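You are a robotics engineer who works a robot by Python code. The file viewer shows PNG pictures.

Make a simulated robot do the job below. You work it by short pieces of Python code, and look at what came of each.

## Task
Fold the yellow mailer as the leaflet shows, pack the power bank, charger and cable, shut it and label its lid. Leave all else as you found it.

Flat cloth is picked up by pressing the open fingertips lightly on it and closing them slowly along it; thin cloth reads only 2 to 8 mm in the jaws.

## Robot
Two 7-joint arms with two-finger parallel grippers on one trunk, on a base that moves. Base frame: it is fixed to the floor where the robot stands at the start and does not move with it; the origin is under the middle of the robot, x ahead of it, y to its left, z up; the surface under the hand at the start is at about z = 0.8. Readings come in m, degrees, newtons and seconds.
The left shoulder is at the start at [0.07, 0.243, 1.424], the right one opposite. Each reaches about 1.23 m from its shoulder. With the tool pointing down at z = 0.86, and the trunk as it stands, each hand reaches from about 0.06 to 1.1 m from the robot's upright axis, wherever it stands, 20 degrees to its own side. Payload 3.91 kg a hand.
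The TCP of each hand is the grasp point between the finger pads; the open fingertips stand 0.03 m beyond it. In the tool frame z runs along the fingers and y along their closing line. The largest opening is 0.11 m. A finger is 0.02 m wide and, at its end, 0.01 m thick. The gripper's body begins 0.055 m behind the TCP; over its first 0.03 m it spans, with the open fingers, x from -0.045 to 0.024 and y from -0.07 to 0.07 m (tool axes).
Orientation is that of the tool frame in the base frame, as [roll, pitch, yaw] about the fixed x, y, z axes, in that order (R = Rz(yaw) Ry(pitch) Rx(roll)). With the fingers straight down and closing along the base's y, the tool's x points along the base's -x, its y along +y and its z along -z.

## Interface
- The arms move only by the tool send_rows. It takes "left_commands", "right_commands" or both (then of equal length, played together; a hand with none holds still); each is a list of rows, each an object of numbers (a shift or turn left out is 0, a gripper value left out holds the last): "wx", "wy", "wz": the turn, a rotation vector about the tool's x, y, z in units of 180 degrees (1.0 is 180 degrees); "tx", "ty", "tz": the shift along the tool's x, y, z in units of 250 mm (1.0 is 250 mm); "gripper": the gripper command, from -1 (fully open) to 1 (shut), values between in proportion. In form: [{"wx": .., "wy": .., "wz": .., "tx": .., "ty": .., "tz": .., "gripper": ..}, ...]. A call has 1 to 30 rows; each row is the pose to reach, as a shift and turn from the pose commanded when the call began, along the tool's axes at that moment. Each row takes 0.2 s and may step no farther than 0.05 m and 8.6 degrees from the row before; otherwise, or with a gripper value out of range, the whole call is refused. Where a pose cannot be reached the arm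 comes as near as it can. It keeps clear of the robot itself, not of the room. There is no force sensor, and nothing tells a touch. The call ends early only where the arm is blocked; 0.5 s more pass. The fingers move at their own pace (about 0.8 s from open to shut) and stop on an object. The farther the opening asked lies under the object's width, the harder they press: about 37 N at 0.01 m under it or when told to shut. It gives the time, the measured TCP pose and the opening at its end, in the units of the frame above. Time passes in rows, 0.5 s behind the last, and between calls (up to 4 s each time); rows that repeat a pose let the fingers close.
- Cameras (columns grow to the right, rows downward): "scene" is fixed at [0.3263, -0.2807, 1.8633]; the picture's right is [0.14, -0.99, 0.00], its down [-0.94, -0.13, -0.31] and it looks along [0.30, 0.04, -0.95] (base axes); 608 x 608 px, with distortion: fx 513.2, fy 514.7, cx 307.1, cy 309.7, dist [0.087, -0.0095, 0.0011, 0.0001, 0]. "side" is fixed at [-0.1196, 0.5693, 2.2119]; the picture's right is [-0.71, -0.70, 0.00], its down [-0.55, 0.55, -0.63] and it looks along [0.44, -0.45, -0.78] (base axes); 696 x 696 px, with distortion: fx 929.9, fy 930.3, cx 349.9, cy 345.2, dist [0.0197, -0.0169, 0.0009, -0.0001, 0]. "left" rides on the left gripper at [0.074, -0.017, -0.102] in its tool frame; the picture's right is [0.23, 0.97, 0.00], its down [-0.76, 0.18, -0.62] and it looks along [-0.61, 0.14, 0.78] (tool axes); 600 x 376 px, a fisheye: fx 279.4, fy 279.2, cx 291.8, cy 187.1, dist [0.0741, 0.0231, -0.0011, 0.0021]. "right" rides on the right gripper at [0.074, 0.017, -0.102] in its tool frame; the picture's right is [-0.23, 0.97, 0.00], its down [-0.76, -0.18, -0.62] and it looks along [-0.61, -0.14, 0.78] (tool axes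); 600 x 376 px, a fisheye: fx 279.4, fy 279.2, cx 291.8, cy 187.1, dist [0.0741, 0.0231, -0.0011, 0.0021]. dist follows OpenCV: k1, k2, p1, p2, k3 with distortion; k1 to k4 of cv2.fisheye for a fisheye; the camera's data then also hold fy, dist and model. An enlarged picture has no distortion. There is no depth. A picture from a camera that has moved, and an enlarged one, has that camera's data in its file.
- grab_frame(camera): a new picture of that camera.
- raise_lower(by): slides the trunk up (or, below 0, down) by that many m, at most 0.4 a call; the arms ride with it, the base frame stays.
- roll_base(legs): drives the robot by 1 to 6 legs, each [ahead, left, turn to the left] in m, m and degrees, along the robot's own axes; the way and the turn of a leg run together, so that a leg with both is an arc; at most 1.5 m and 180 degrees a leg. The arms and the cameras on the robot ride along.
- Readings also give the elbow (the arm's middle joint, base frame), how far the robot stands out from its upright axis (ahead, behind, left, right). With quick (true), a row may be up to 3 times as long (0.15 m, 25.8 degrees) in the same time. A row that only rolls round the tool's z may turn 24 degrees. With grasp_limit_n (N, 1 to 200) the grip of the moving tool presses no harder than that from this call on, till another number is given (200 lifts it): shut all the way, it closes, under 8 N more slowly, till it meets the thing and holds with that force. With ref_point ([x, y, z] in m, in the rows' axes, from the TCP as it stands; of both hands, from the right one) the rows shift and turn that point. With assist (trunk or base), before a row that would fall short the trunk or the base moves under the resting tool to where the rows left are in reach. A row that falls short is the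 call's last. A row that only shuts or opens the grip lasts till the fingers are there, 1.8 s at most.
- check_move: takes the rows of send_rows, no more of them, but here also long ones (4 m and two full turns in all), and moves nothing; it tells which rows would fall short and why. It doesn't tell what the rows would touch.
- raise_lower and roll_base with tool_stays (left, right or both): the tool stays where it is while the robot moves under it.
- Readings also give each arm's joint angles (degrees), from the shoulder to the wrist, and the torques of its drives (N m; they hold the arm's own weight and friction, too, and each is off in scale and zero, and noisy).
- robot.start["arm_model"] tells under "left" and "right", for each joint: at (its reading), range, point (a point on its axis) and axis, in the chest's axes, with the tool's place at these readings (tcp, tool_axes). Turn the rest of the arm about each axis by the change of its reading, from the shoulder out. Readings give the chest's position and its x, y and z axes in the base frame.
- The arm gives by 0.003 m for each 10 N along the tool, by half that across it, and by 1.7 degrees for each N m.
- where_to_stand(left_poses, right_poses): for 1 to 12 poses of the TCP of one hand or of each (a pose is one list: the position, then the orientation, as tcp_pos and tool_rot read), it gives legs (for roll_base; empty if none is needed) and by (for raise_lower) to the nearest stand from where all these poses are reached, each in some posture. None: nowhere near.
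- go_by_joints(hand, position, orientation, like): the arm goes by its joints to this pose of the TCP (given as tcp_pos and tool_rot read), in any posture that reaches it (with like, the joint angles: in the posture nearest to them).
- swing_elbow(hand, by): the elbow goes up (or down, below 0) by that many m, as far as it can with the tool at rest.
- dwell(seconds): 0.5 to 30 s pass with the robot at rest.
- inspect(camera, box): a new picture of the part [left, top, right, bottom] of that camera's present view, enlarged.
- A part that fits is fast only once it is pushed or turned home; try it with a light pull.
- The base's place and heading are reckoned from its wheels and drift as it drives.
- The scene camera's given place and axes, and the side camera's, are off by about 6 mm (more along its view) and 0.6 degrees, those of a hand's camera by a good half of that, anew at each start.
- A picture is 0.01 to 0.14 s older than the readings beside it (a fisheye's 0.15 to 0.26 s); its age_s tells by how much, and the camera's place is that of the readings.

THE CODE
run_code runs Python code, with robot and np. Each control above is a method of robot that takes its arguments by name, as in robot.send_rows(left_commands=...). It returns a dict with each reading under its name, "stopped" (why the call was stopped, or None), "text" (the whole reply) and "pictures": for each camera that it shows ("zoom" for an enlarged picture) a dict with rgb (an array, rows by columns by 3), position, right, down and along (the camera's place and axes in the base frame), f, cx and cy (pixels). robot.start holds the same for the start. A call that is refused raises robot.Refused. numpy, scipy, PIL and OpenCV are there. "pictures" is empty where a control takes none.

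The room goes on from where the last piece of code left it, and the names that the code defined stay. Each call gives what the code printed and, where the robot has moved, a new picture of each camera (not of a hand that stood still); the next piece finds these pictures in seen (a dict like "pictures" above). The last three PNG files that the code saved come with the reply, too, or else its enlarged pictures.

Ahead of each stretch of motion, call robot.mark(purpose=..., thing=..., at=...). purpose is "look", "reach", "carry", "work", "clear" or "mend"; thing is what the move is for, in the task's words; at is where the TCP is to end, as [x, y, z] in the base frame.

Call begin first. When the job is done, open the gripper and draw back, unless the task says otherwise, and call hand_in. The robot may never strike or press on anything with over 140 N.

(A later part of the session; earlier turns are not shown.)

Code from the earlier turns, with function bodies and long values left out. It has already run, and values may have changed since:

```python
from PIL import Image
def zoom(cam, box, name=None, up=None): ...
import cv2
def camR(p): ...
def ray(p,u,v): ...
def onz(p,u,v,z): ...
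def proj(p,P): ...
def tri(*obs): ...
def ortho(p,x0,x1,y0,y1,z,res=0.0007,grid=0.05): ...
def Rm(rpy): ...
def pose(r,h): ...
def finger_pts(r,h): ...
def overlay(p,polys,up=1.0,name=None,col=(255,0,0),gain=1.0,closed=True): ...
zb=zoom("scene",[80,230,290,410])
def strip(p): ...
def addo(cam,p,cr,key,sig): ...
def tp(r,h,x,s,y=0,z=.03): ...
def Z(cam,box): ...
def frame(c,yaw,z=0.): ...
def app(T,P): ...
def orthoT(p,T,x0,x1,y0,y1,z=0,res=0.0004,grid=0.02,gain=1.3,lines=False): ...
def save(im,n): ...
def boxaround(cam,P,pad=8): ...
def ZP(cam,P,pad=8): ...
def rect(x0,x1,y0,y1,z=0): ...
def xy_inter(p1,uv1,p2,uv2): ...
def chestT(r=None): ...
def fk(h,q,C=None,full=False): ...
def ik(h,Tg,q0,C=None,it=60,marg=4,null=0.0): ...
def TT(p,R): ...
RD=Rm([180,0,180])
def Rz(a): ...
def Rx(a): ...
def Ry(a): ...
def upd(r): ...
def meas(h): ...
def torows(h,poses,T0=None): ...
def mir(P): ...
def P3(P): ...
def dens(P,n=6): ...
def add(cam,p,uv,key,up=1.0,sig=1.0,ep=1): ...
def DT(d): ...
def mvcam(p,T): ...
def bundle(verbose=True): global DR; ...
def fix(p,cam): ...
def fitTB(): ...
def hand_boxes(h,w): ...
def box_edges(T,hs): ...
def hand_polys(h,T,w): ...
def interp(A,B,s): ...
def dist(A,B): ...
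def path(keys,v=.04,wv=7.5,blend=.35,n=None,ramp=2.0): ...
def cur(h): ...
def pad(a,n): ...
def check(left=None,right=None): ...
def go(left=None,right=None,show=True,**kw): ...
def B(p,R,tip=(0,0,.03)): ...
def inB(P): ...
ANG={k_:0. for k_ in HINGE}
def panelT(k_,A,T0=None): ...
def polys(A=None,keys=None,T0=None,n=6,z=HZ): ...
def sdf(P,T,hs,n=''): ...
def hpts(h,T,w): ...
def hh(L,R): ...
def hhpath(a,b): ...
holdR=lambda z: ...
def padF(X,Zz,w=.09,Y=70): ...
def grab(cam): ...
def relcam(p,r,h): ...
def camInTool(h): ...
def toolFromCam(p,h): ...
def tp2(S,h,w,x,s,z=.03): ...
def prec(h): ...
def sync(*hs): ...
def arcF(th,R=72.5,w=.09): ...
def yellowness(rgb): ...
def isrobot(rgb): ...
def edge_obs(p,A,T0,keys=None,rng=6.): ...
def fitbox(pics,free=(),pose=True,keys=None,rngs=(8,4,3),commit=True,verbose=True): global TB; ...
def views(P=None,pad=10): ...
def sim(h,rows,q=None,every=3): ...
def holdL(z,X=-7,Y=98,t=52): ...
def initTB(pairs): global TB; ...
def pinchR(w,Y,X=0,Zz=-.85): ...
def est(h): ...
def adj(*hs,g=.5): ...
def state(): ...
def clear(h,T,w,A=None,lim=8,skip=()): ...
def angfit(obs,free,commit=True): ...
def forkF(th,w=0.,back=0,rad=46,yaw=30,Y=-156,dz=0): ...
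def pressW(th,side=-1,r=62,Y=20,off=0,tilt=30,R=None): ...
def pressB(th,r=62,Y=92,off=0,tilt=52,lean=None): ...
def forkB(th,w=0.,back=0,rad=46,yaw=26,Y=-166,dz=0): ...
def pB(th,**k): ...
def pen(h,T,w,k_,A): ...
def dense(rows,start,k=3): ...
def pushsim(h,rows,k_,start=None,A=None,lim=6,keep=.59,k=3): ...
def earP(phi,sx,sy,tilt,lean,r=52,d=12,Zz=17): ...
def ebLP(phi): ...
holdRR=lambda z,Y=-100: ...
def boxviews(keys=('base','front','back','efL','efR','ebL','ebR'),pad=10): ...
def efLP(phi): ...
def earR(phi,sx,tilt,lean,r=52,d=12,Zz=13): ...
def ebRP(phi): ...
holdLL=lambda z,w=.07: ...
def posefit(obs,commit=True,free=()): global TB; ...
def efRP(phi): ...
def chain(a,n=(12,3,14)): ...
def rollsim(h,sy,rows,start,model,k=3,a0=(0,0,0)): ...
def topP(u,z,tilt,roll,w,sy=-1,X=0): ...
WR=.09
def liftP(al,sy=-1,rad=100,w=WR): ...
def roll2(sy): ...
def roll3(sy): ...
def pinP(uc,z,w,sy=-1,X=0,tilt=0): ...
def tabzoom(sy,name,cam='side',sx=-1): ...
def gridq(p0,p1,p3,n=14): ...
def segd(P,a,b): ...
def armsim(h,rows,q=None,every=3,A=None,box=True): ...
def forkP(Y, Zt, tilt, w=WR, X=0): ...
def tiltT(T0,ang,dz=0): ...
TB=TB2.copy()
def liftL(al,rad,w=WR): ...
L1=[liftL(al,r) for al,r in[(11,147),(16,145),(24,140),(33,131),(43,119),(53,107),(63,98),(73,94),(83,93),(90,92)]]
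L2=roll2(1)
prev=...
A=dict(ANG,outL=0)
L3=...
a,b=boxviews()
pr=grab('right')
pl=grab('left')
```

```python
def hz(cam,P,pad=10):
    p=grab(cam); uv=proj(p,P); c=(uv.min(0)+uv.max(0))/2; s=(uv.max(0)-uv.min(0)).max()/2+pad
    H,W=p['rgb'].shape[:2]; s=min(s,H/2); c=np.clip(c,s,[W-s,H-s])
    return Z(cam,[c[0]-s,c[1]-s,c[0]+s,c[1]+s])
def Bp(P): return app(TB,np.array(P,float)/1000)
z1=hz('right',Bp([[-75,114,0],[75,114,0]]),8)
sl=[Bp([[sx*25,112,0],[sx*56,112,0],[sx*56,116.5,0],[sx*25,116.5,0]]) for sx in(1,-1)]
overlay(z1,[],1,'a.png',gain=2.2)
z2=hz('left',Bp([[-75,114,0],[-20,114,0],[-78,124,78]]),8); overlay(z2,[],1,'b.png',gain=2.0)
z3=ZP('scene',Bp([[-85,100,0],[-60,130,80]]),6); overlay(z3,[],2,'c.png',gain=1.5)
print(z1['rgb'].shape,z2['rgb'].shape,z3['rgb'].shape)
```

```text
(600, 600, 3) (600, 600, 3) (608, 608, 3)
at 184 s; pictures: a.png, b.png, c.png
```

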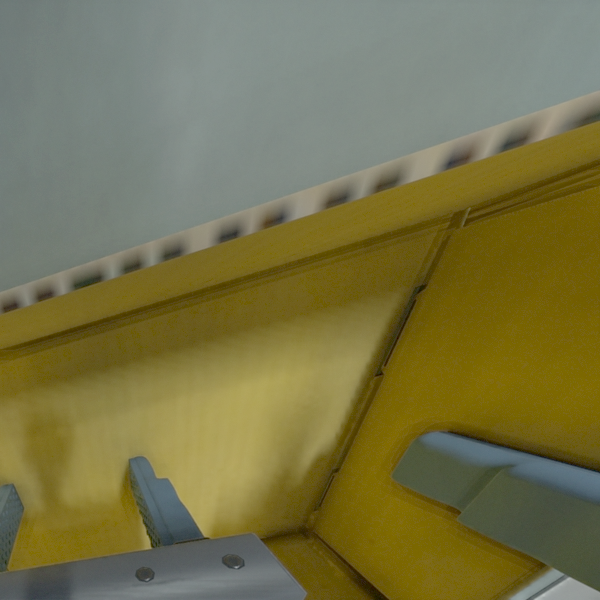

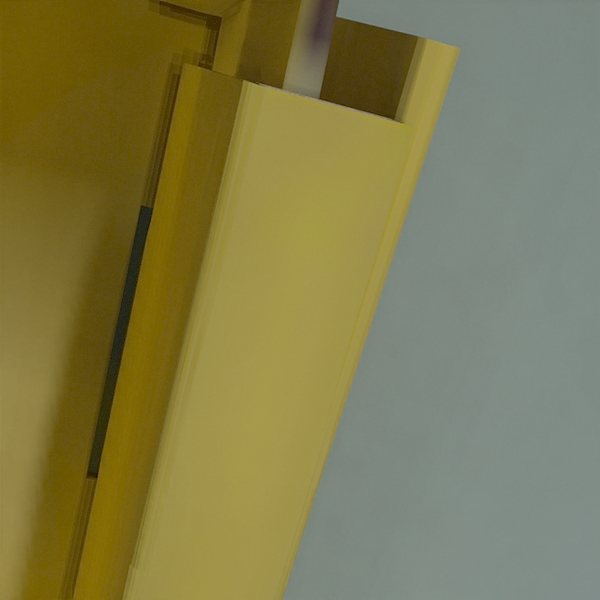

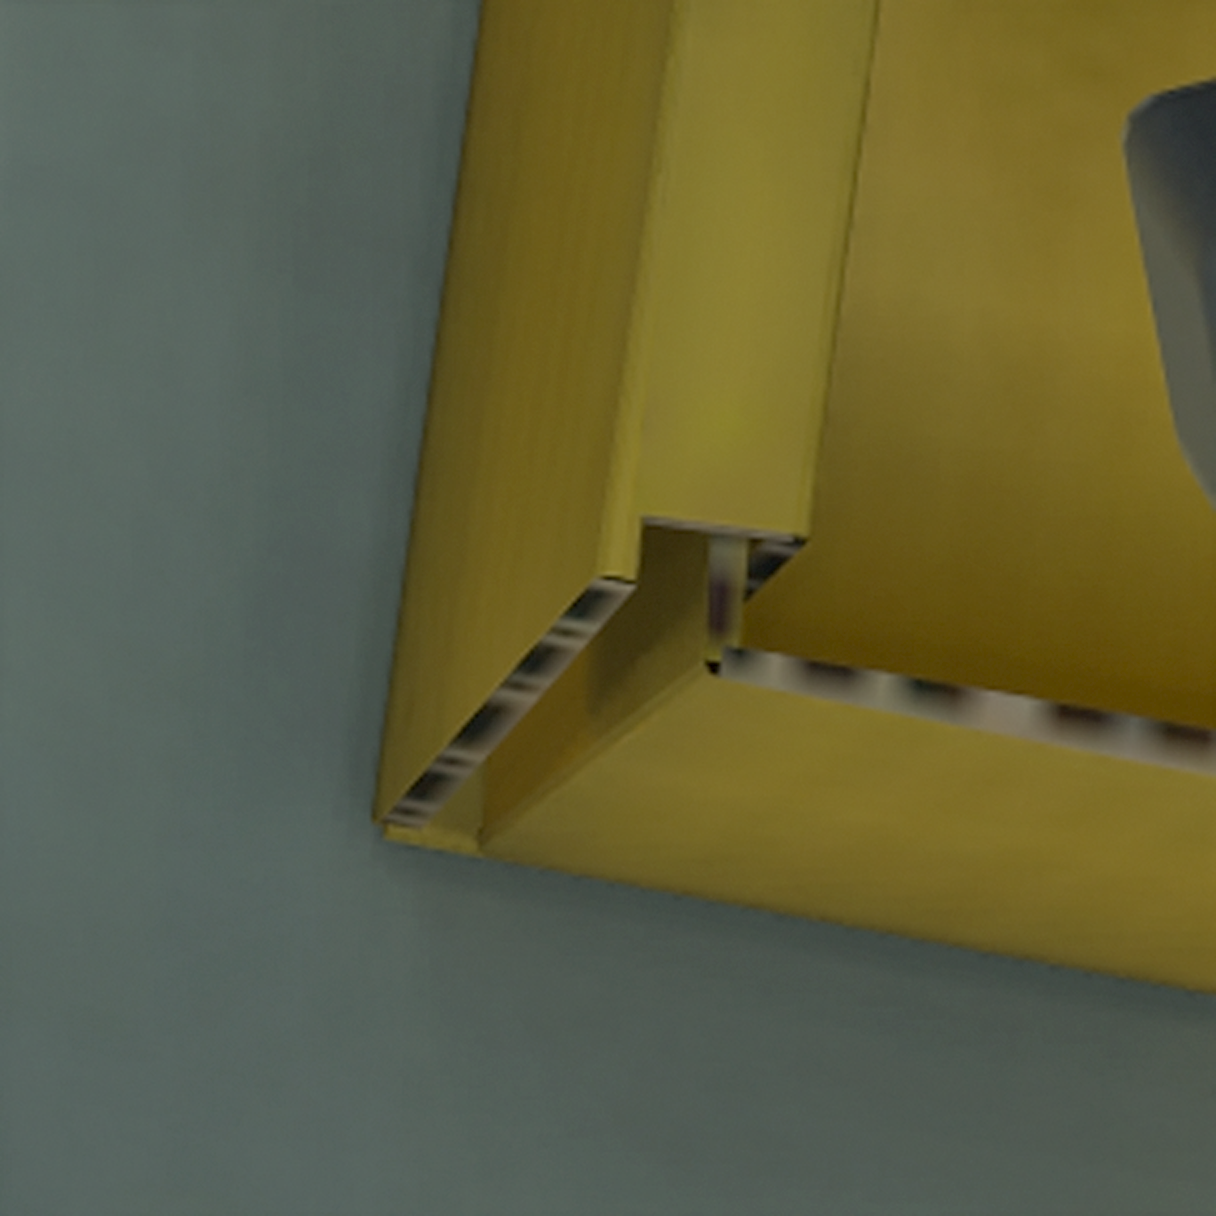

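```python
L4=[pinP(121.5,z,w,1,X=1) for z,w in[(34,.009),(30,.009),(26,.009),(23,.009)]]
robot.mark(purpose='work',thing='left inner wall of the yellow mailer: press the tabs home',at=L4[-1][0][:3,3].tolist())
go(L4,None)
z1=hz('right',Bp([[-60,114,0],[-20,114,0]]),8); overlay(z1,[],1,'a.png',gain=2.2)
L5=[pinP(121.5,24,.02,1,X=1),pinP(121.5,28,.028,1,X=1)]
robot.mark(purpose='clear',thing='left side wall of the yellow mailer',at=L5[-1][0][:3,3].tolist())
go(L5,None)
z2=hz('right',Bp([[-60,114,0],[-20,114,0]]),8); overlay(z2,[],1,'b.png',gain=2.2)
z3=hz('right',Bp([[-60,-114,0],[-20,-114,0]]),8); z4=hz('right',Bp([[60,114,0],[20,114,0]]),8)
Image.fromarray(np.hstack([overlay(z3,[],1,gain=2.2),overlay(z4,[],1,gain=2.2)])).save('c.png')
```

```text
left tipsB [[0.1, 112.5, 27.3], [0.1, 125.2, 27.3]] w 0.0127 dev [-0.9 -2.7  4.3] deg [-0.  -0.   0.2] q [52, 32, -88, 108, 54, -83, 74] elb [0.51 0.01 1.14]
right tipsB [[-0.0, -78.1, -0.3], [-0.2, -8.6, -0.1]] w 0.0695 dev [-0.5 -0.8  5.8] deg [ 0.2  0.  -0.2] q [45, 42, -81, 111, -129, 81, -108] elb [ 0.43 -1.07  1.13]
left tipsB [[0.4, 108.9, 26.6], [0.3, 136.3, 26.6]] w 0.0274 dev [-0.7  1.1 -1.4] deg [-0.  -0.   0.2] q [52, 33, -88, 108, 54, -83, 74] elb [0.51 0.01 1.14]
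right tipsB [[0.0, -78.1, -0.2], [-0.2, -8.6, -0.1]] w 0.0695 dev [-0.4 -0.7  5.8] deg [ 0.1  0.1 -0.2] q [45, 43, -81, 111, -129, 81, -108] elb [ 0.43 -1.08  1.13]
at 186 s; pictures: scene, left, side, a.png, b.png, c.png
```

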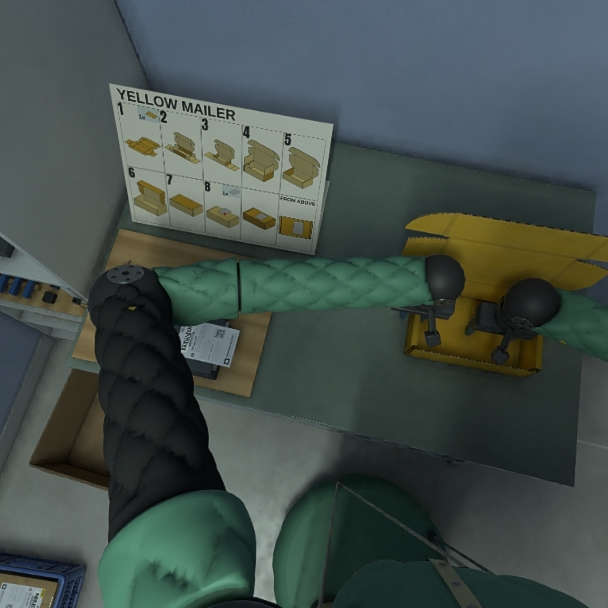

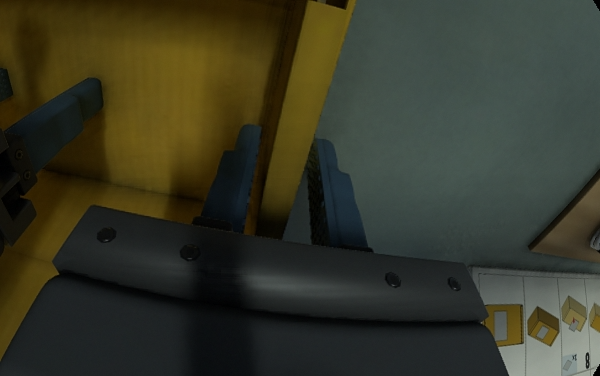

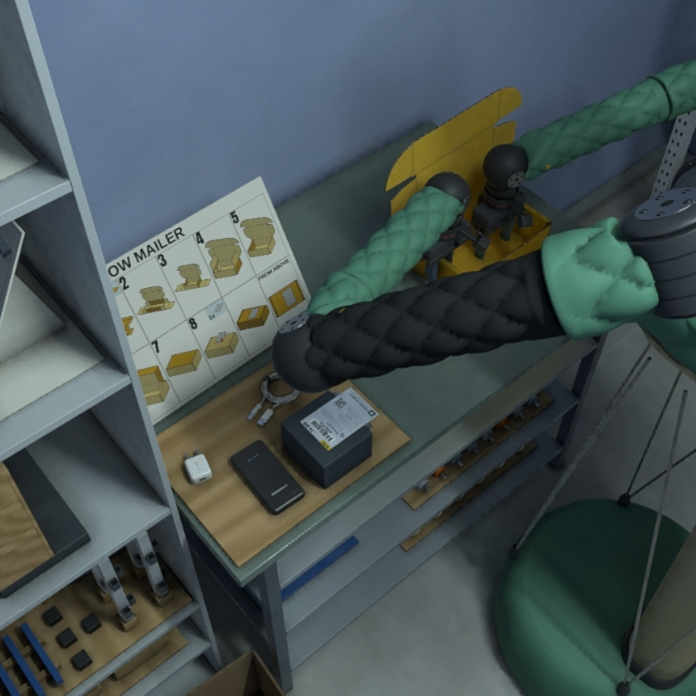

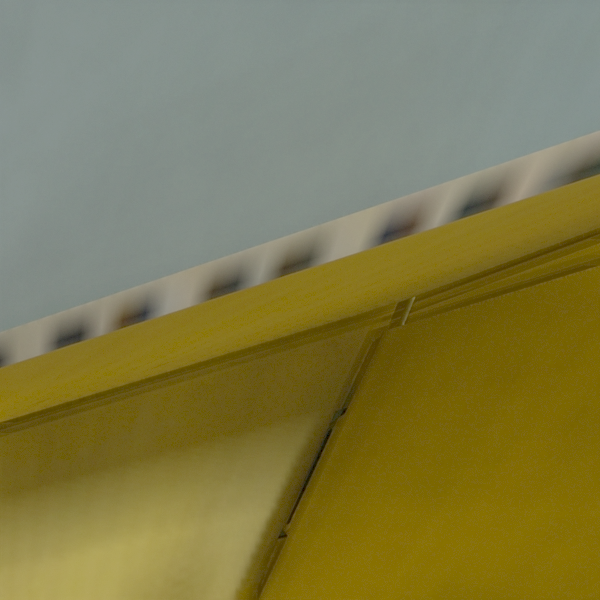

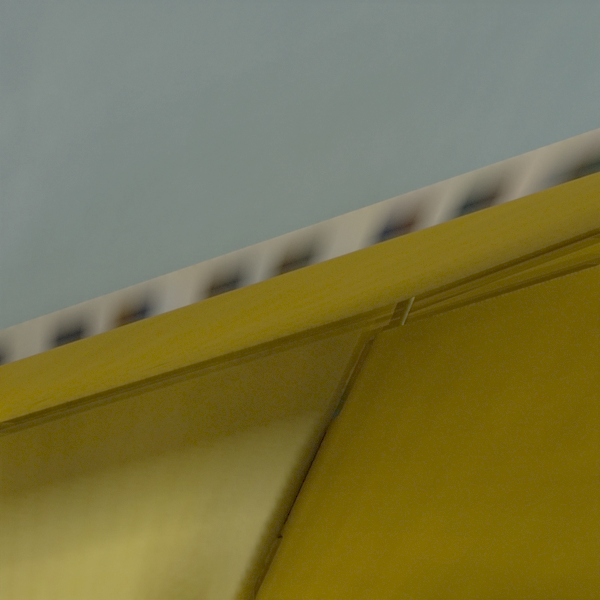

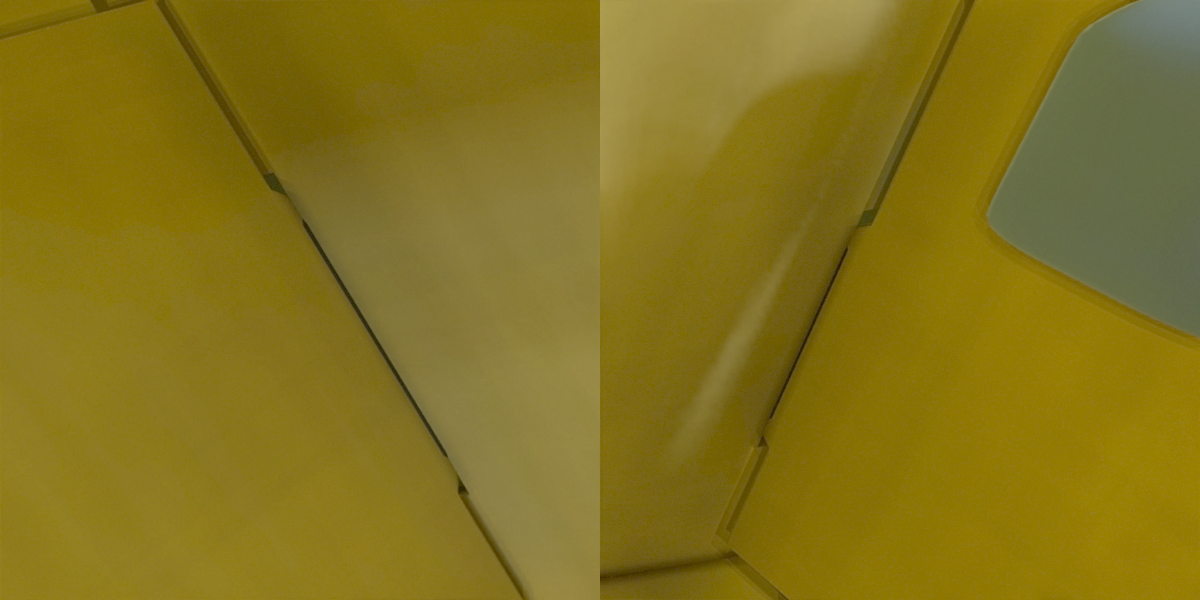

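```python
gp=ZP('side',np.array([[.48,.04,.805],[.65,.13,.82],[.49,.13,.805],[.65,.04,.82]]),6)
gc=ZP('side',np.array([[.63,.125,.805],[.72,.19,.84]]),14)
gk=ZP('side',np.array([[.63,-.11,.805],[.74,.03,.82],[.74,-.11,.805],[.63,.03,.805]]),4)
overlay(gp,[],1.3,'a.png',gain=1.5); overlay(gc,[],1.3,'b.png',gain=1.1); overlay(gk,[],1.3,'c.png',gain=1.1)
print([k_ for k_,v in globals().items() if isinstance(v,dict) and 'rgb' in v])
```

```text
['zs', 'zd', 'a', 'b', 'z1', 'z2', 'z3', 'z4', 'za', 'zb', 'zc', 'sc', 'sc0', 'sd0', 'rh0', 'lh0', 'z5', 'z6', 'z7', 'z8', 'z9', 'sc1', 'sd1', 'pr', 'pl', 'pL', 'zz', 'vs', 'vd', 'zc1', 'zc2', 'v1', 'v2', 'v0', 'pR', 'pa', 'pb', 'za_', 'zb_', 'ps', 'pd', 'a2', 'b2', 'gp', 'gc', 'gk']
at 186 s; pictures: a.png, b.png, c.png
```

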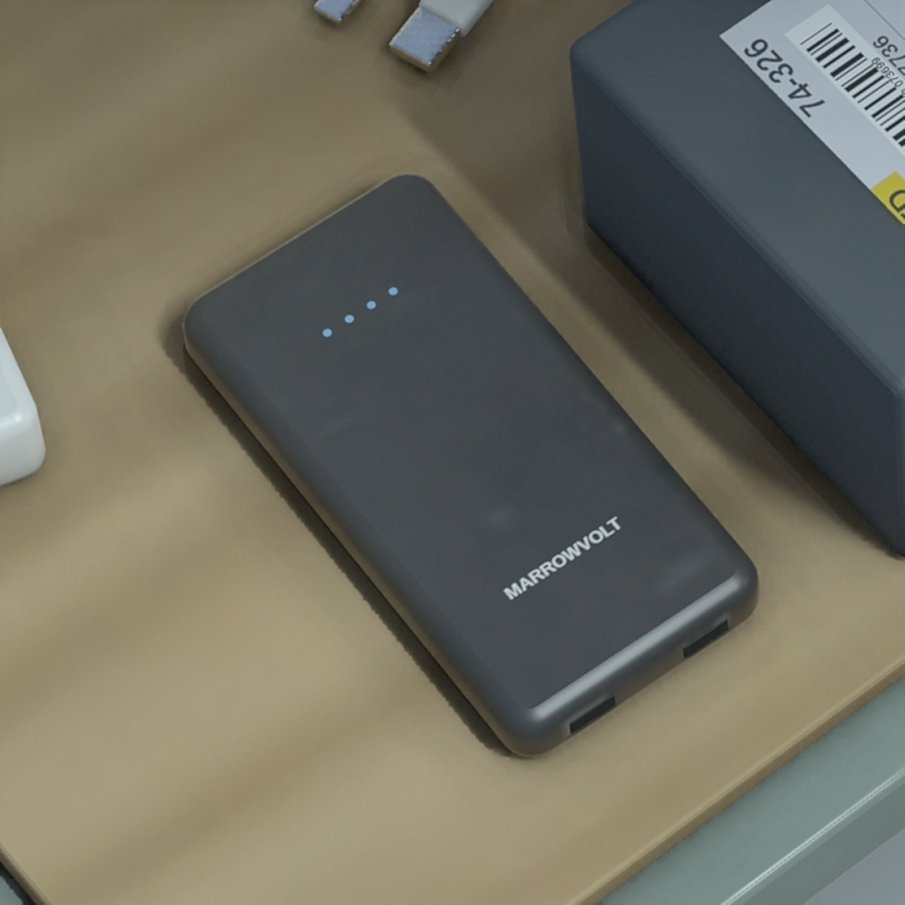

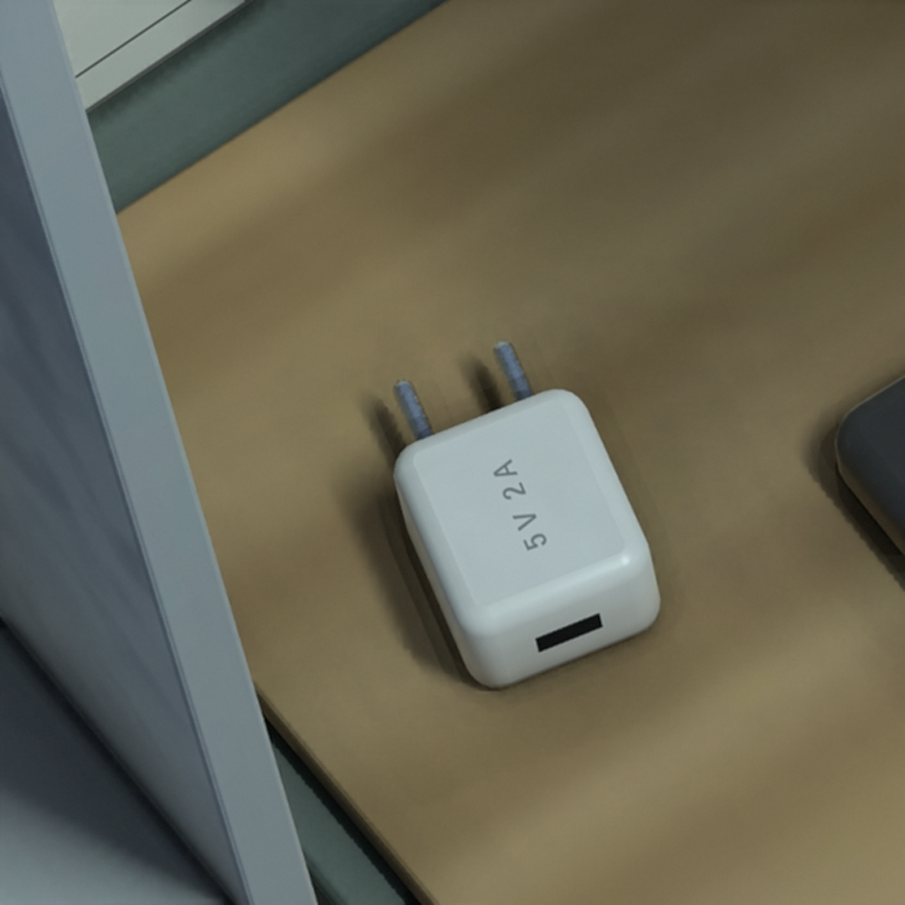

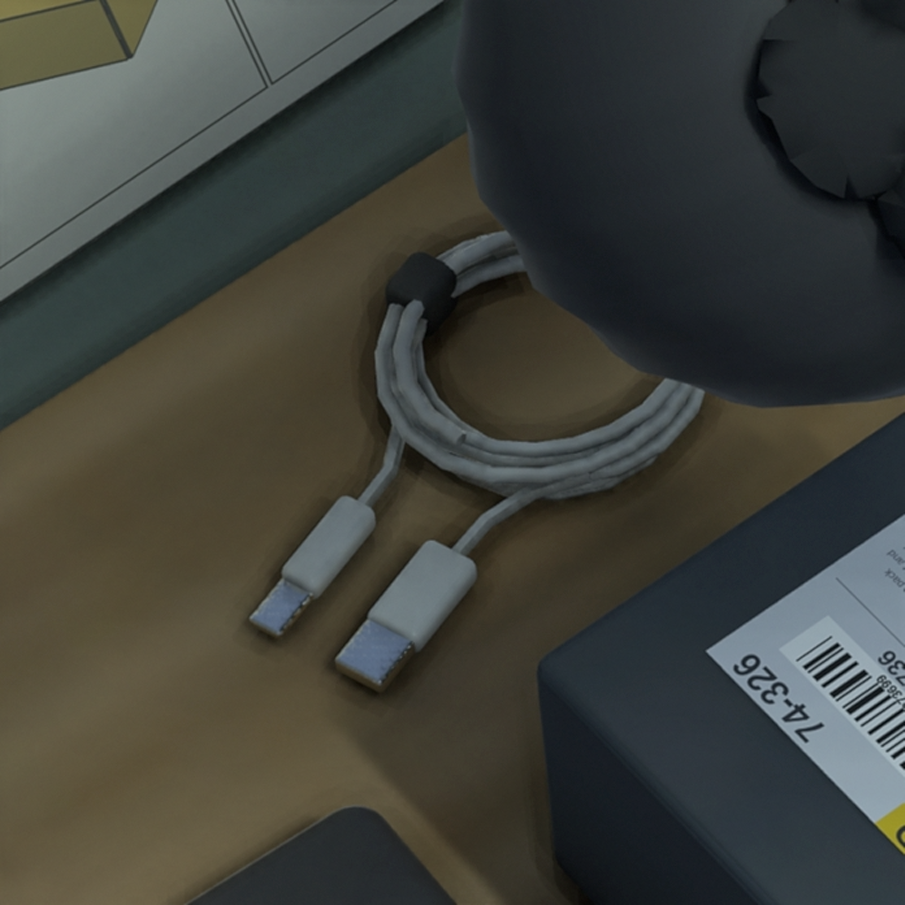

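```python
pts=np.array([[.565,.085,.82],[.67,.16,.83],[.69,-.06,.81],[.525,-.06,.883]])
for k_,v in list(globals().items()):
    if isinstance(v,dict) and 'rgb' in v and 'position' in v:
        try:
            uv=proj(v,pts); H,W=v['rgb'].shape[:2]; ok=((uv>0)&(uv<[W,H])).all(1)
            if ok.any(): print(k_,np.round(v['position'],3),round(v['f']),ok.astype(int))
        except Exception as e: print(k_,e)
```

```text
za [ 0.326 -0.281  1.863] 1316 [0 1 1 0]
zb [ 0.326 -0.281  1.863] 1512 [1 1 1 1]
zc [-0.12   0.569  2.212] 3236 [1 0 1 1]
sc [ 0.318 -0.278  1.871] 513 [1 1 1 1]
sc0 [ 0.317 -0.283  1.873] 513 [1 1 1 1]
sd0 [-0.12   0.564  2.21 ] 930 [1 1 1 1]
sc1 [ 0.318 -0.278  1.874] 513 [1 1 1 1]
sd1 [-0.118  0.57   2.21 ] 930 [1 1 1 1]
pR [ 0.589 -1.048  0.875] 279 [1 1 1 1]
ps [ 0.318 -0.278  1.871] 513 [1 1 1 1]
pd [-0.118  0.572  2.21 ] 930 [1 1 1 1]
gp [-0.118  0.572  2.21 ] 5487 [1 0 0 0]
gc [-0.118  0.572  2.21 ] 6971 [0 1 0 0]
gk [-0.118  0.572  2.21 ] 6167 [0 0 1 0]
at 186 s; pictures: none, as the robot has not moved
```

```python
ZB=fix(zb,'scene'); print(ZB['position'])
I4=np.eye(4)
# LED dots and text ends on the power bank, for its top height
def crop(p,P,pad,up):
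    uv=proj(p,P); x0,y0=np.maximum((uv.min(0)-pad).astype(int),0); x1,y1=(uv.max(0)+pad).astype(int)
    return x0,y0,cv2.resize(p['rgb'][y0:y1,x0:x1],None,fx=up,fy=up,interpolation=cv2.INTER_CUBIC)
o1=orthoT(ZB,I4,.47,.76,-.14,.22,z=.82,res=.0004,grid=.02,gain=1.5); Image.fromarray(o1).save('a.png')
o2=orthoT(gp,I4,.47,.66,.0,.14,z=.82,res=.00025,grid=.02,gain=1.5); o3=orthoT(ZB,I4,.47,.66,.0,.14,z=.82,res=.00025,grid=.02,gain=1.5)
Image.fromarray(np.hstack([o2,o3])).save('b.png')
o2=orthoT(gc,I4,.62,.73,.11,.2,z=.828,res=.0002,grid=.02,gain=1.1); o3=orthoT(ZB,I4,.62,.73,.11,.2,z=.828,res=.0002,grid=.02,gain=1.1)
Image.fromarray(np.hstack([o2,o3])).save('c.png')
```

```text
[ 0.3176 -0.2776  1.8713]
at 186 s; pictures: a.png, b.png, c.png
```

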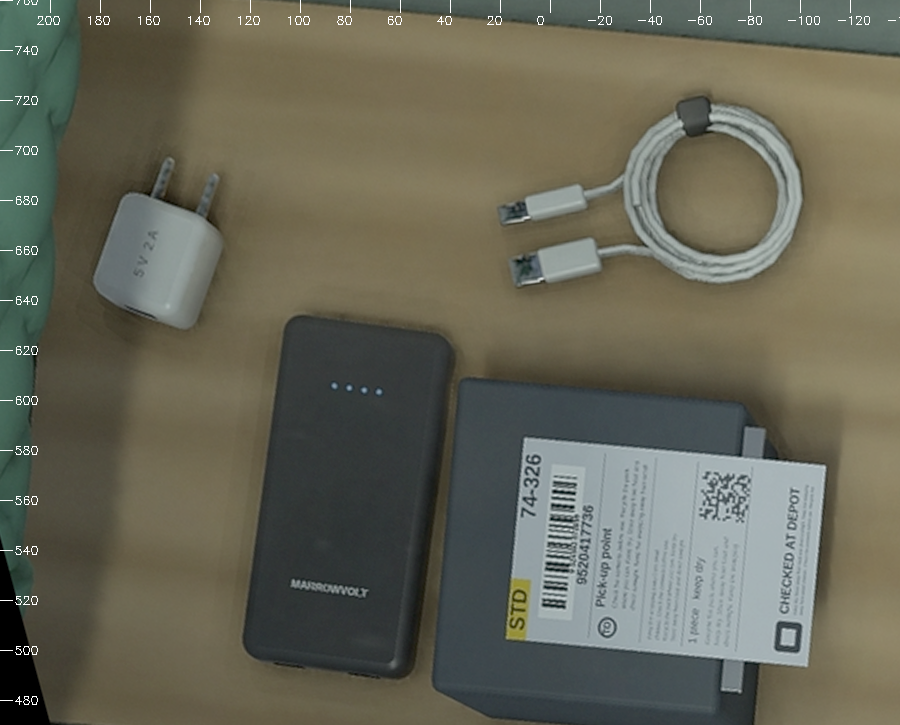

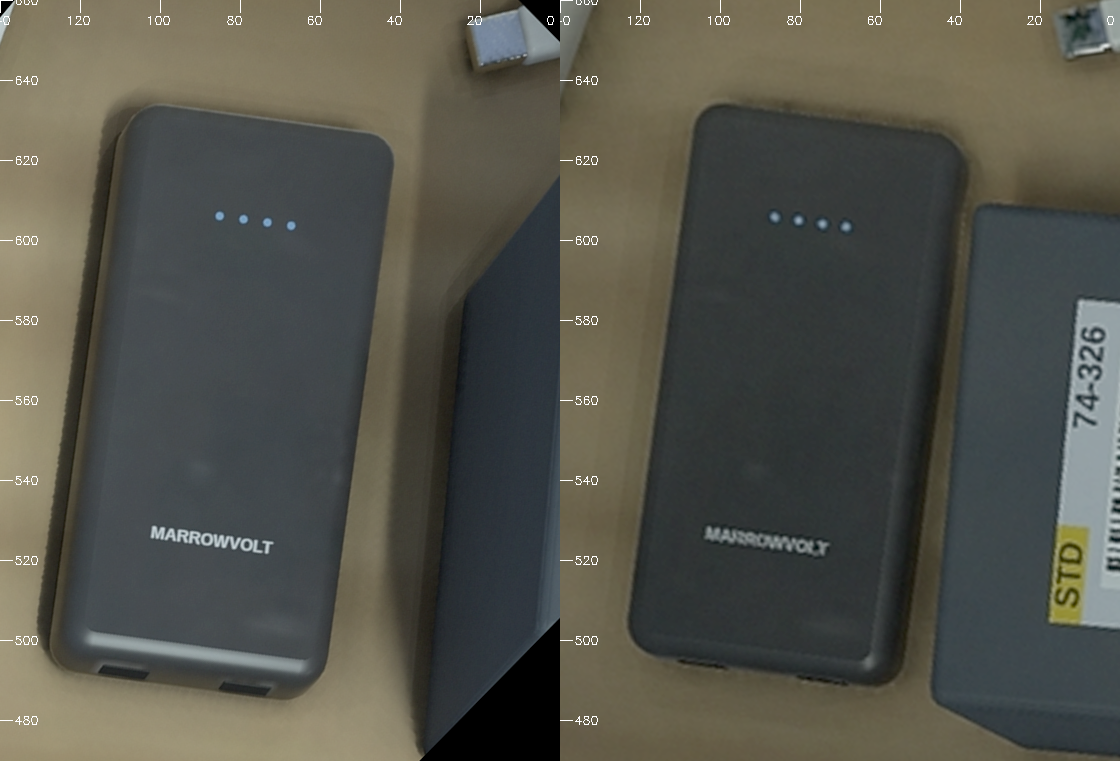

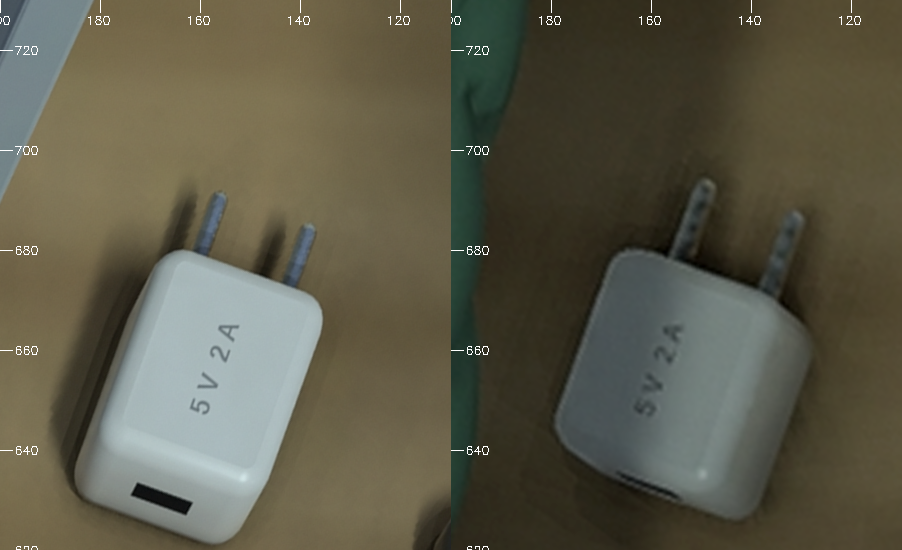

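```python
a,b=views()
x=fitbox([a,b],free=('back','lid'),keys=['lid','flap','lockL','lockR','dustL','dustR','outR'],commit=True)
def dustP(sy,r,phi,psi,w,Xf=216,al=8,A=None):
    ph,ps_,al_=np.radians([phi,psi,al])
    z=np.array([-np.sin(al_),-sy*np.cos(al_)*np.cos(ps_),-np.cos(al_)*np.sin(ps_)]); y=sy*np.array([0,-sy*np.sin(ps_),np.cos(ps_)]); R=np.array([np.cross(y,z),y,z]).T
    p=np.array([Xf,sy*(110.5+r*np.cos(ph)),-1.25+r*np.sin(ph)])/1000
    return (panelT('lid',A or ANG)@TT(p-R@np.array([0,sy*(w/2+.005),.03]),R),w)
def dustrows(sy,end=154):
    K=[(62,-12,30,.05),(58,2,30,.054),(56,20,29,.058),(55,40,27,.06),(54,60,25,.062),(53,80,22,.062),(52,99,20,.06),(51,116,20,.051),(50,131,20,.043),(50,144,20,.037)]
    K.append((50,end,20,.0325+(154-end)*.00045))
    return [dustP(sy,*k_) for k_ in K]
l0=cur('left')
k1=(B([0,121.5,96],Rx(-6)@RD),.03)
k2=dustP(1,100,14,36,.045,Xf=210,al=30)
k3=dustP(1,80,-10,30,.05); k4=dustP(1,67,-19,30,.05)
LA=path([l0,k1,k2,k3,k4],v=.04,wv=7.8,blend=.4,ramp=1.2)
LB=dustrows(1)
print(len(LA))
A1=pushsim('left',LA+LB,'dustL',lim=8)
armsim('left',LA+LB,every=3)
check(LA+LB)
```

```text
fit [ 645.6  -588.78   -2.99   86.9    -0.69] {'back': np.float64(86.9), 'lid': np.float64(-0.7)} n [102, 107] med 0.32
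22
0 [  1. 123.  44.] 0 ['topL/fin-1 4.1', 'inL/fin-1 4.1']
1 [  1. 123.  79.] 0 ['topL/tip-1 5.1', 'inL/tip-1 5.1']
2 [  4. 128.  89.] 0 []
3 [  8. 133.  94.] 0 []
4 [ 11. 138.  98.] 0 []
5 [ 15. 143. 102.] 0 []
6 [ 19. 148. 105.] 0 []
7 [ 24. 154. 107.] 0 ['dustL/body 7.8']
8 [ 28. 159. 110.] 0 []
9 [ 33. 165. 112.] 0 []
10 [ 38. 170. 114.] 0 []
11 [ 43. 176. 117.] 0 []
12 [ 49. 182. 119.] 0 ['dustL/tip-1 7.7']
13 [ 55. 188. 121.] 0 ['dustL/tip-1 5.8']
14 [ 61. 195. 123.] 0 []
15 [ 68. 201. 126.] 0 []
16 [ 75. 207. 128.] 0 []
17 [ 83. 213. 130.] 0 []
18 [ 95. 216. 132.] 0 []
19 [109. 211. 134.] 0 []
20 [125. 202. 135.] 0 []
21 [133. 189. 135.] 0 ['dustL/fin+1 7.3']
22 [124. 186. 135.] 0 ['dustL/tip+1 1.2']
23 [111. 184. 136.] 12 ['dustL/tip+1 -0.0']
24 [ 96. 180. 137.] 27 ['dustL/tip+1 0.1']
25 [ 81. 169. 138.] 47 ['dustL/tip+1 0.5']
26 [ 71. 153. 139.] 66 ['dustL/tip+1 -0.3']
27 [ 66. 133. 139.] 85 ['dustL/tip+1 0.1']
28 [ 67. 114. 139.] 103 ['dustL/tip+1 0.5']
29 [ 68.  99. 139.] 120 ['lid/tip-1 4.0', 'dustL/tip+1 0.4']
30 [ 72.  87. 139.] 135 ['lid/tip-1 0.1', 'dustL/tip+1 -0.2']
31 [ 78.  78. 138.] 220 ['lid/fin-1 -0.7', 'dustL/tip-1 -6.2']
32 [ 83.  73. 138.] 340 ['lid/fin-1 0.3', 'dustL/fin-1 -7.5', 'lockL/cam 7.9']
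0 [53, 33, -87, 108, 55, -83, 73] e0.000 elb [0.51 0.01 1.14] minz 46 {'box': 43}
3 [51, 38, -78, 111, 64, -77, 82] e0.000 elb [0.48 0.06 1.14] minz 90 {'box': 31}
6 [45, 42, -71, 111, 71, -69, 93] e0.000 elb [0.44 0.09 1.13] minz 96 {'box': 43}
9 [40, 45, -65, 111, 76, -60, 106] e0.000 elb [0.4  0.11 1.12] minz 100 {}
12 [34, 47, -59, 111, 78, -50, 120] e0.000 elb [0.36 0.13 1.11] minz 107 {}
15 [28, 49, -54, 111, 77, -40, 137] e0.000 elb [0.33 0.14 1.1 ] minz 116 {}
18 [21, 48, -48, 110, 77, -27, 150] e0.000 elb [0.29 0.14 1.08] minz 124 {}
21 [17, 39, -41, 101, 112, -26, 110] e0.000 elb [0.29 0.08 1.02] minz 109 {}
24 [15, 41, -42, 105, 111, -24, 110] e0.000 elb [0.27 0.09 1.02] minz 111 {}
27 [16, 40, -44, 106, 111, -29, 109] e0.000 elb [0.28 0.08 1.01] minz 112 {}
30 [19, 36, -48, 104, 108, -28, 112] e0.000 elb [0.3  0.05 1.  ] minz 111 {}
32 [21, 35, -49, 103, 107, -28, 112] e0.000 elb [0.31 0.04 1.  ] minz 111 {}
check: every row is in reach
at 186 s; pictures: scene, side, 386_zoom.png, 387_zoom.png
```

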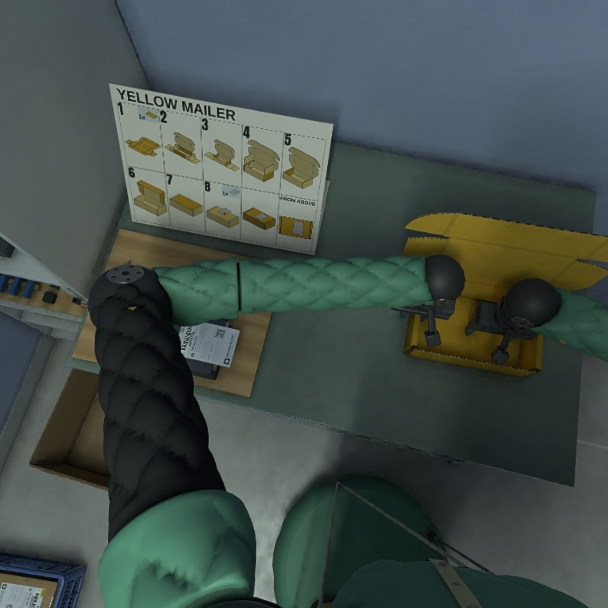

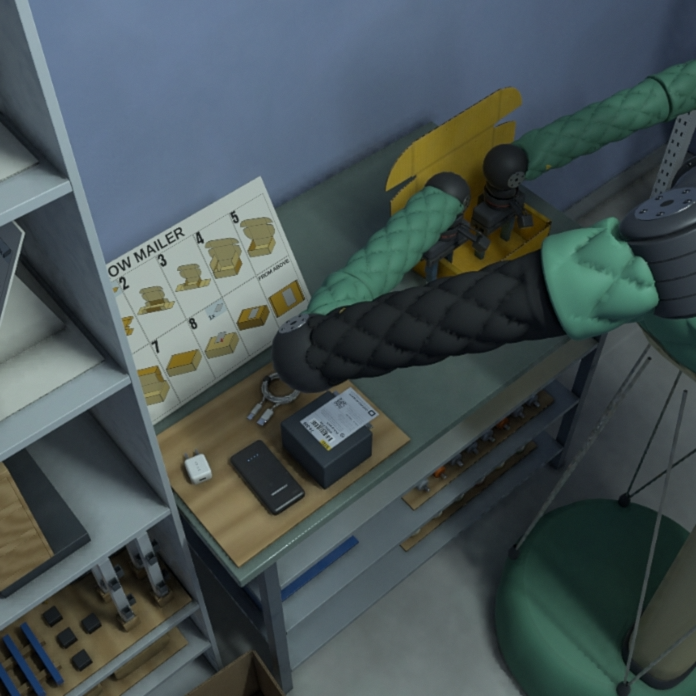

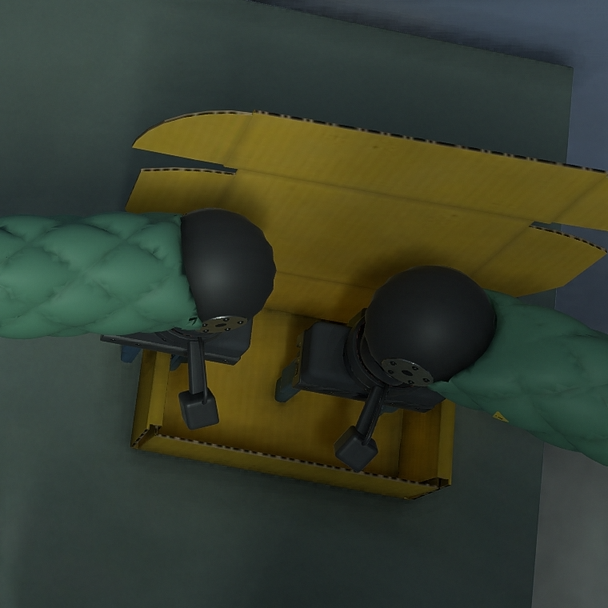

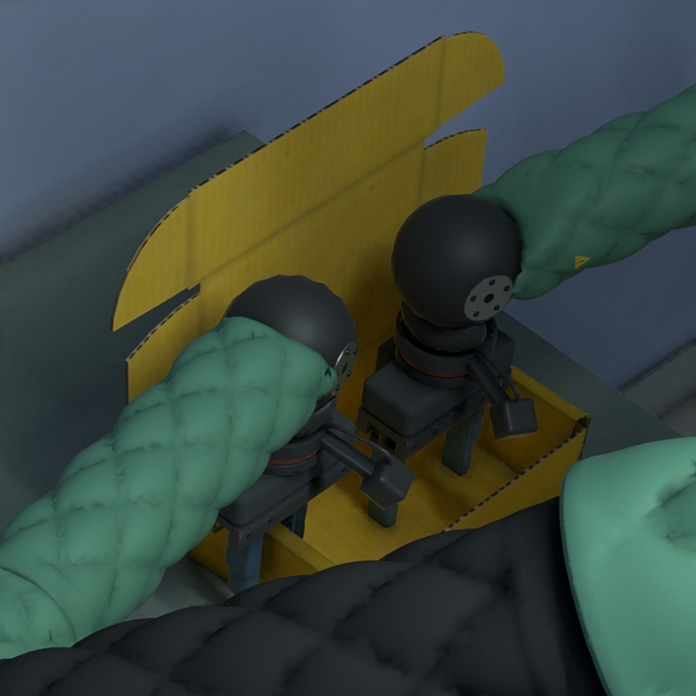

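```python
k2=dustP(1,114,12,36,.045,Xf=210,al=30)
LA=path([l0,k1,k2,k3,k4],v=.04,wv=8,blend=.4,ramp=1.2)
for i,(T,w) in enumerate(dense(LA,l0,2)):
    c=clear('left',T,w,lim=7)
    if c: print(i/2,c)
robot.mark(purpose='reach',thing='left dust flap of the mailer lid',at=LA[-1][0][:3,3].tolist())
go(LA,None,show=False)
robot.mark(purpose='work',thing='left dust flap of the mailer lid: fold it in',at=LB[6][0][:3,3].tolist())
go(LB[:7],None)
ANG['dustL']=103
a,b=views()
x=fitbox([a,b],free=('back','lid'),keys=['lid','flap','lockL','lockR','dustR'],pose=False,commit=False)
overlay(a,polys(),1.3,'a.png',gain=1.3); overlay(b,polys(),1.3,'b.png',gain=1.3)
```

```text
0.0 ['topL/fin-1 4.1', 'inL/fin-1 4.1']
0.5 ['topL/fin-1 4.1', 'inL/fin-1 4.1']
1.0 ['topL/tip-1 3.7', 'inL/tip-1 3.7']
1.5 ['topL/tip-1 4.8', 'inL/tip-1 4.8']
2.0 ['topL/tip-1 6.9', 'inL/tip-1 6.9']
left tipsB [[92.8, 125.4, 136.9], [37.1, 104.9, 140.6]] w 0.0595 dev [-1.8  0.8 -0.1] deg [0.1 0.  0.2] q [16, 38, -44, 106, 109, -30, 110] elb [0.28 0.06 1.01]
right tipsB [[-1.4, -76.5, -0.3], [-1.1, -7.3, -0.1]] w 0.0692 dev [-0.4 -0.7  5.8] deg [ 0.1  0.1 -0.2] q [45, 43, -81, 111, -129, 81, -108] elb [ 0.43 -1.08  1.13]
fit [ 645.6  -588.78   -2.99   87.4    -0.27] {'back': np.float64(87.4), 'lid': np.float64(-0.3)} n [81, 91] med 0.31
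at 193 s; pictures: scene, left, side, a.png, b.png
```

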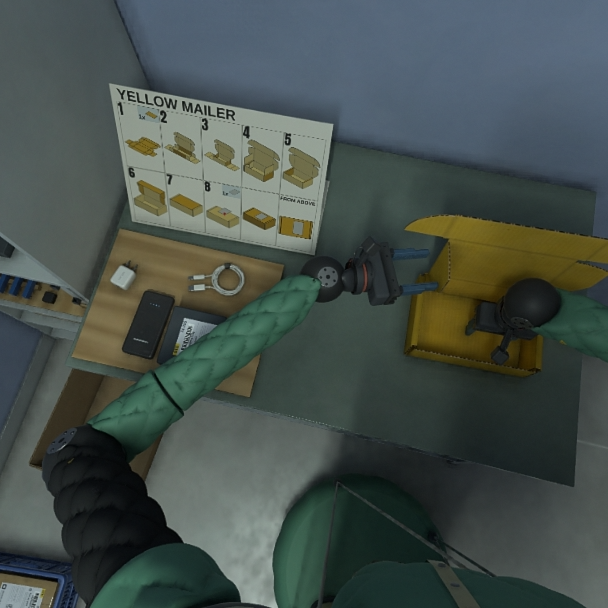

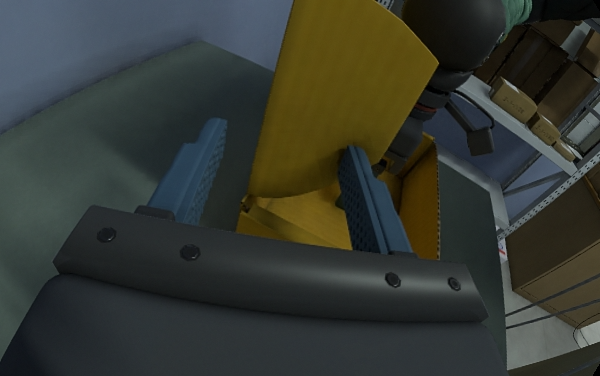

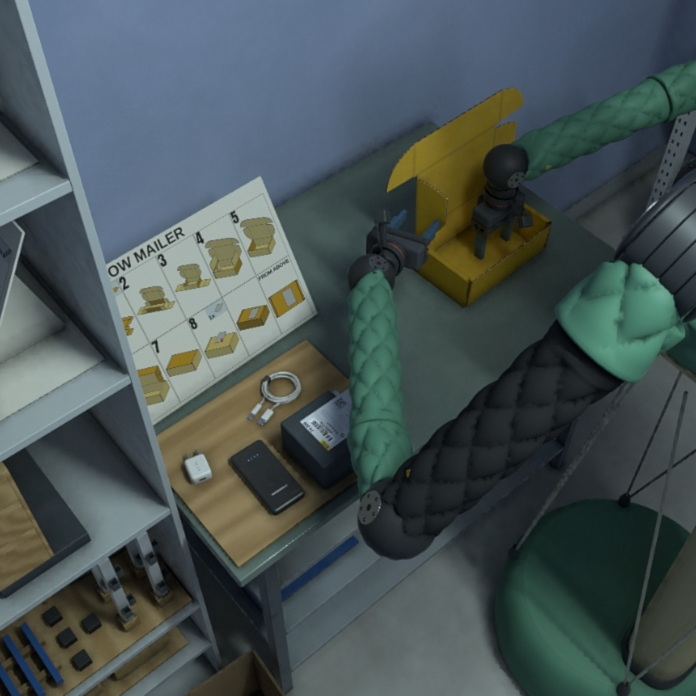

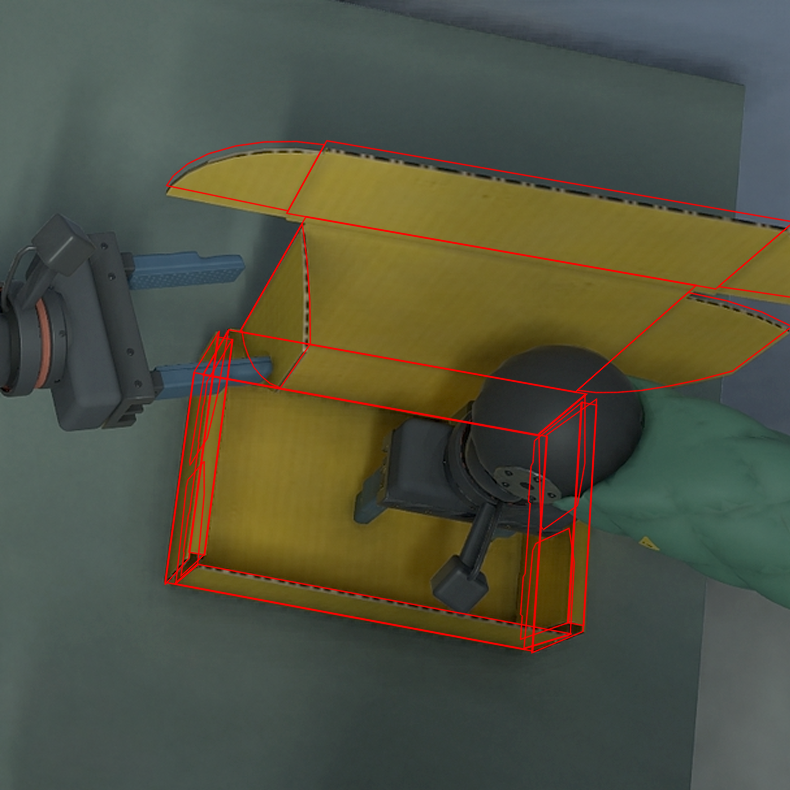

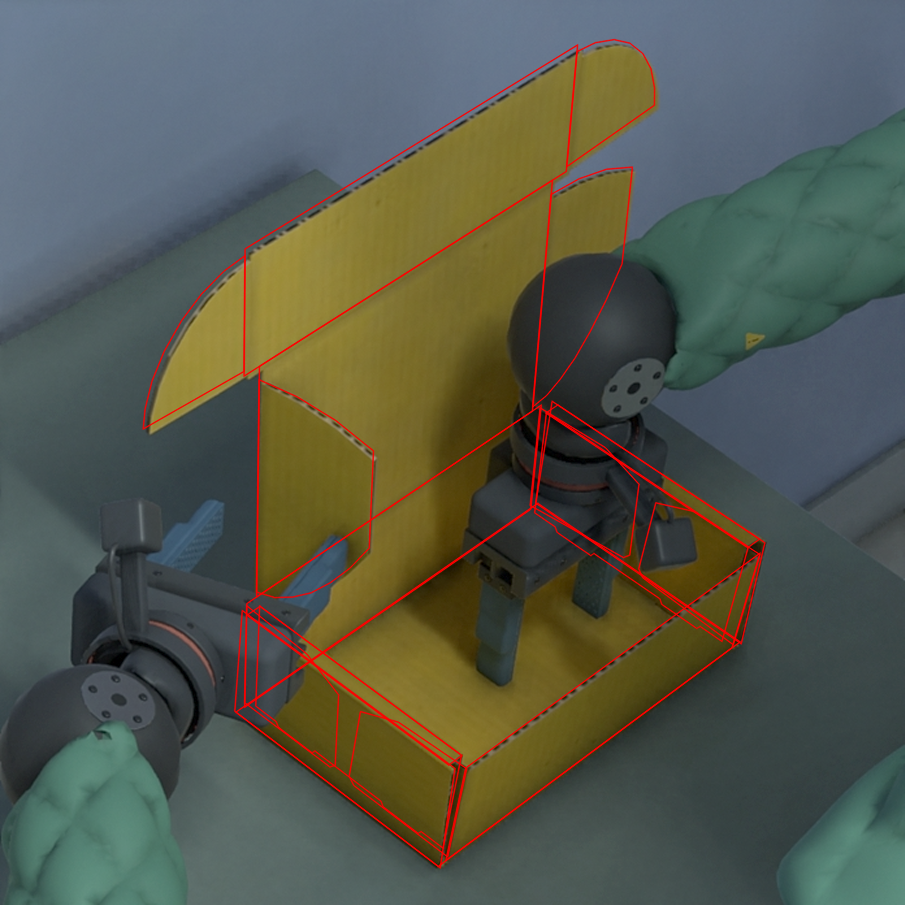

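```python
ANG.update(back=87.3,lid=-.3); adj('left',g=.5)
gs=ZP('scene',np.array([[.47,-.13,.805],[.74,.2,.83],[.74,-.13,.805],[.47,.2,.83]]),2)
gk2=ZP('side',np.array([[.63,-.11,.805],[.74,.03,.82],[.74,-.11,.805],[.63,.03,.805]]),4)
LB=dustrows(1,153); LC=[(T,w) for T,w in LB[7:]]; LC=LC+[LC[-1]]*6
robot.mark(purpose='work',thing='left dust flap of the mailer lid: set its crease',at=LC[-1][0][:3,3].tolist())
go(LC,None)
ANG['dustL']=158
a,b=views()
x=fitbox([a,b],free=('back','lid'),keys=['lid','flap','lockL','lockR','dustR'],pose=False,commit=False)
overlay(a,polys(keys=['lid','dustL','flap']),1.3,'a.png',gain=1.3)
o2=orthoT(gk2,I4,.63,.74,-.11,.04,z=.811,res=.00025,grid=.02,gain=1.3); o3=orthoT(gs,I4,.63,.74,-.11,.04,z=.811,res=.00025,grid=.02,gain=1.3)
Image.fromarray(np.hstack([o2,o3])).save('b.png')
sh=ZP('side',np.array([[.6,.24,.8],[.6,.24,1.3],[.7,.24,1.0]]),20); overlay(sh,[np.array([[.605,.24,.7],[.605,.24,1.4]])],1,'c.png')
```

```text
left tipsB [[98.8, 79.8, 137.2], [67.9, 68.3, 138.8]] w 0.033 dev [2.  0.7 0.1] deg [ 0.1 -0.   0.3] q [19, 35, -47, 104, 106, -28, 112] elb [0.3  0.04 1.  ]
right tipsB [[-1.1, -77.7, 0.5], [-0.6, -7.8, 0.5]] w 0.0699 dev [-0.1 -1.5  6.5] deg [ 0.  -0.1 -0.4] q [45, 43, -81, 111, -129, 81, -108] elb [ 0.43 -1.08  1.13]
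fit [ 645.6  -588.78   -2.99   88.66   -4.36] {'back': np.float64(88.7), 'lid': np.float64(-4.4)} n [4, 10] med 0.2
at 195 s; pictures: scene, left, side, a.png, b.png, c.png
```

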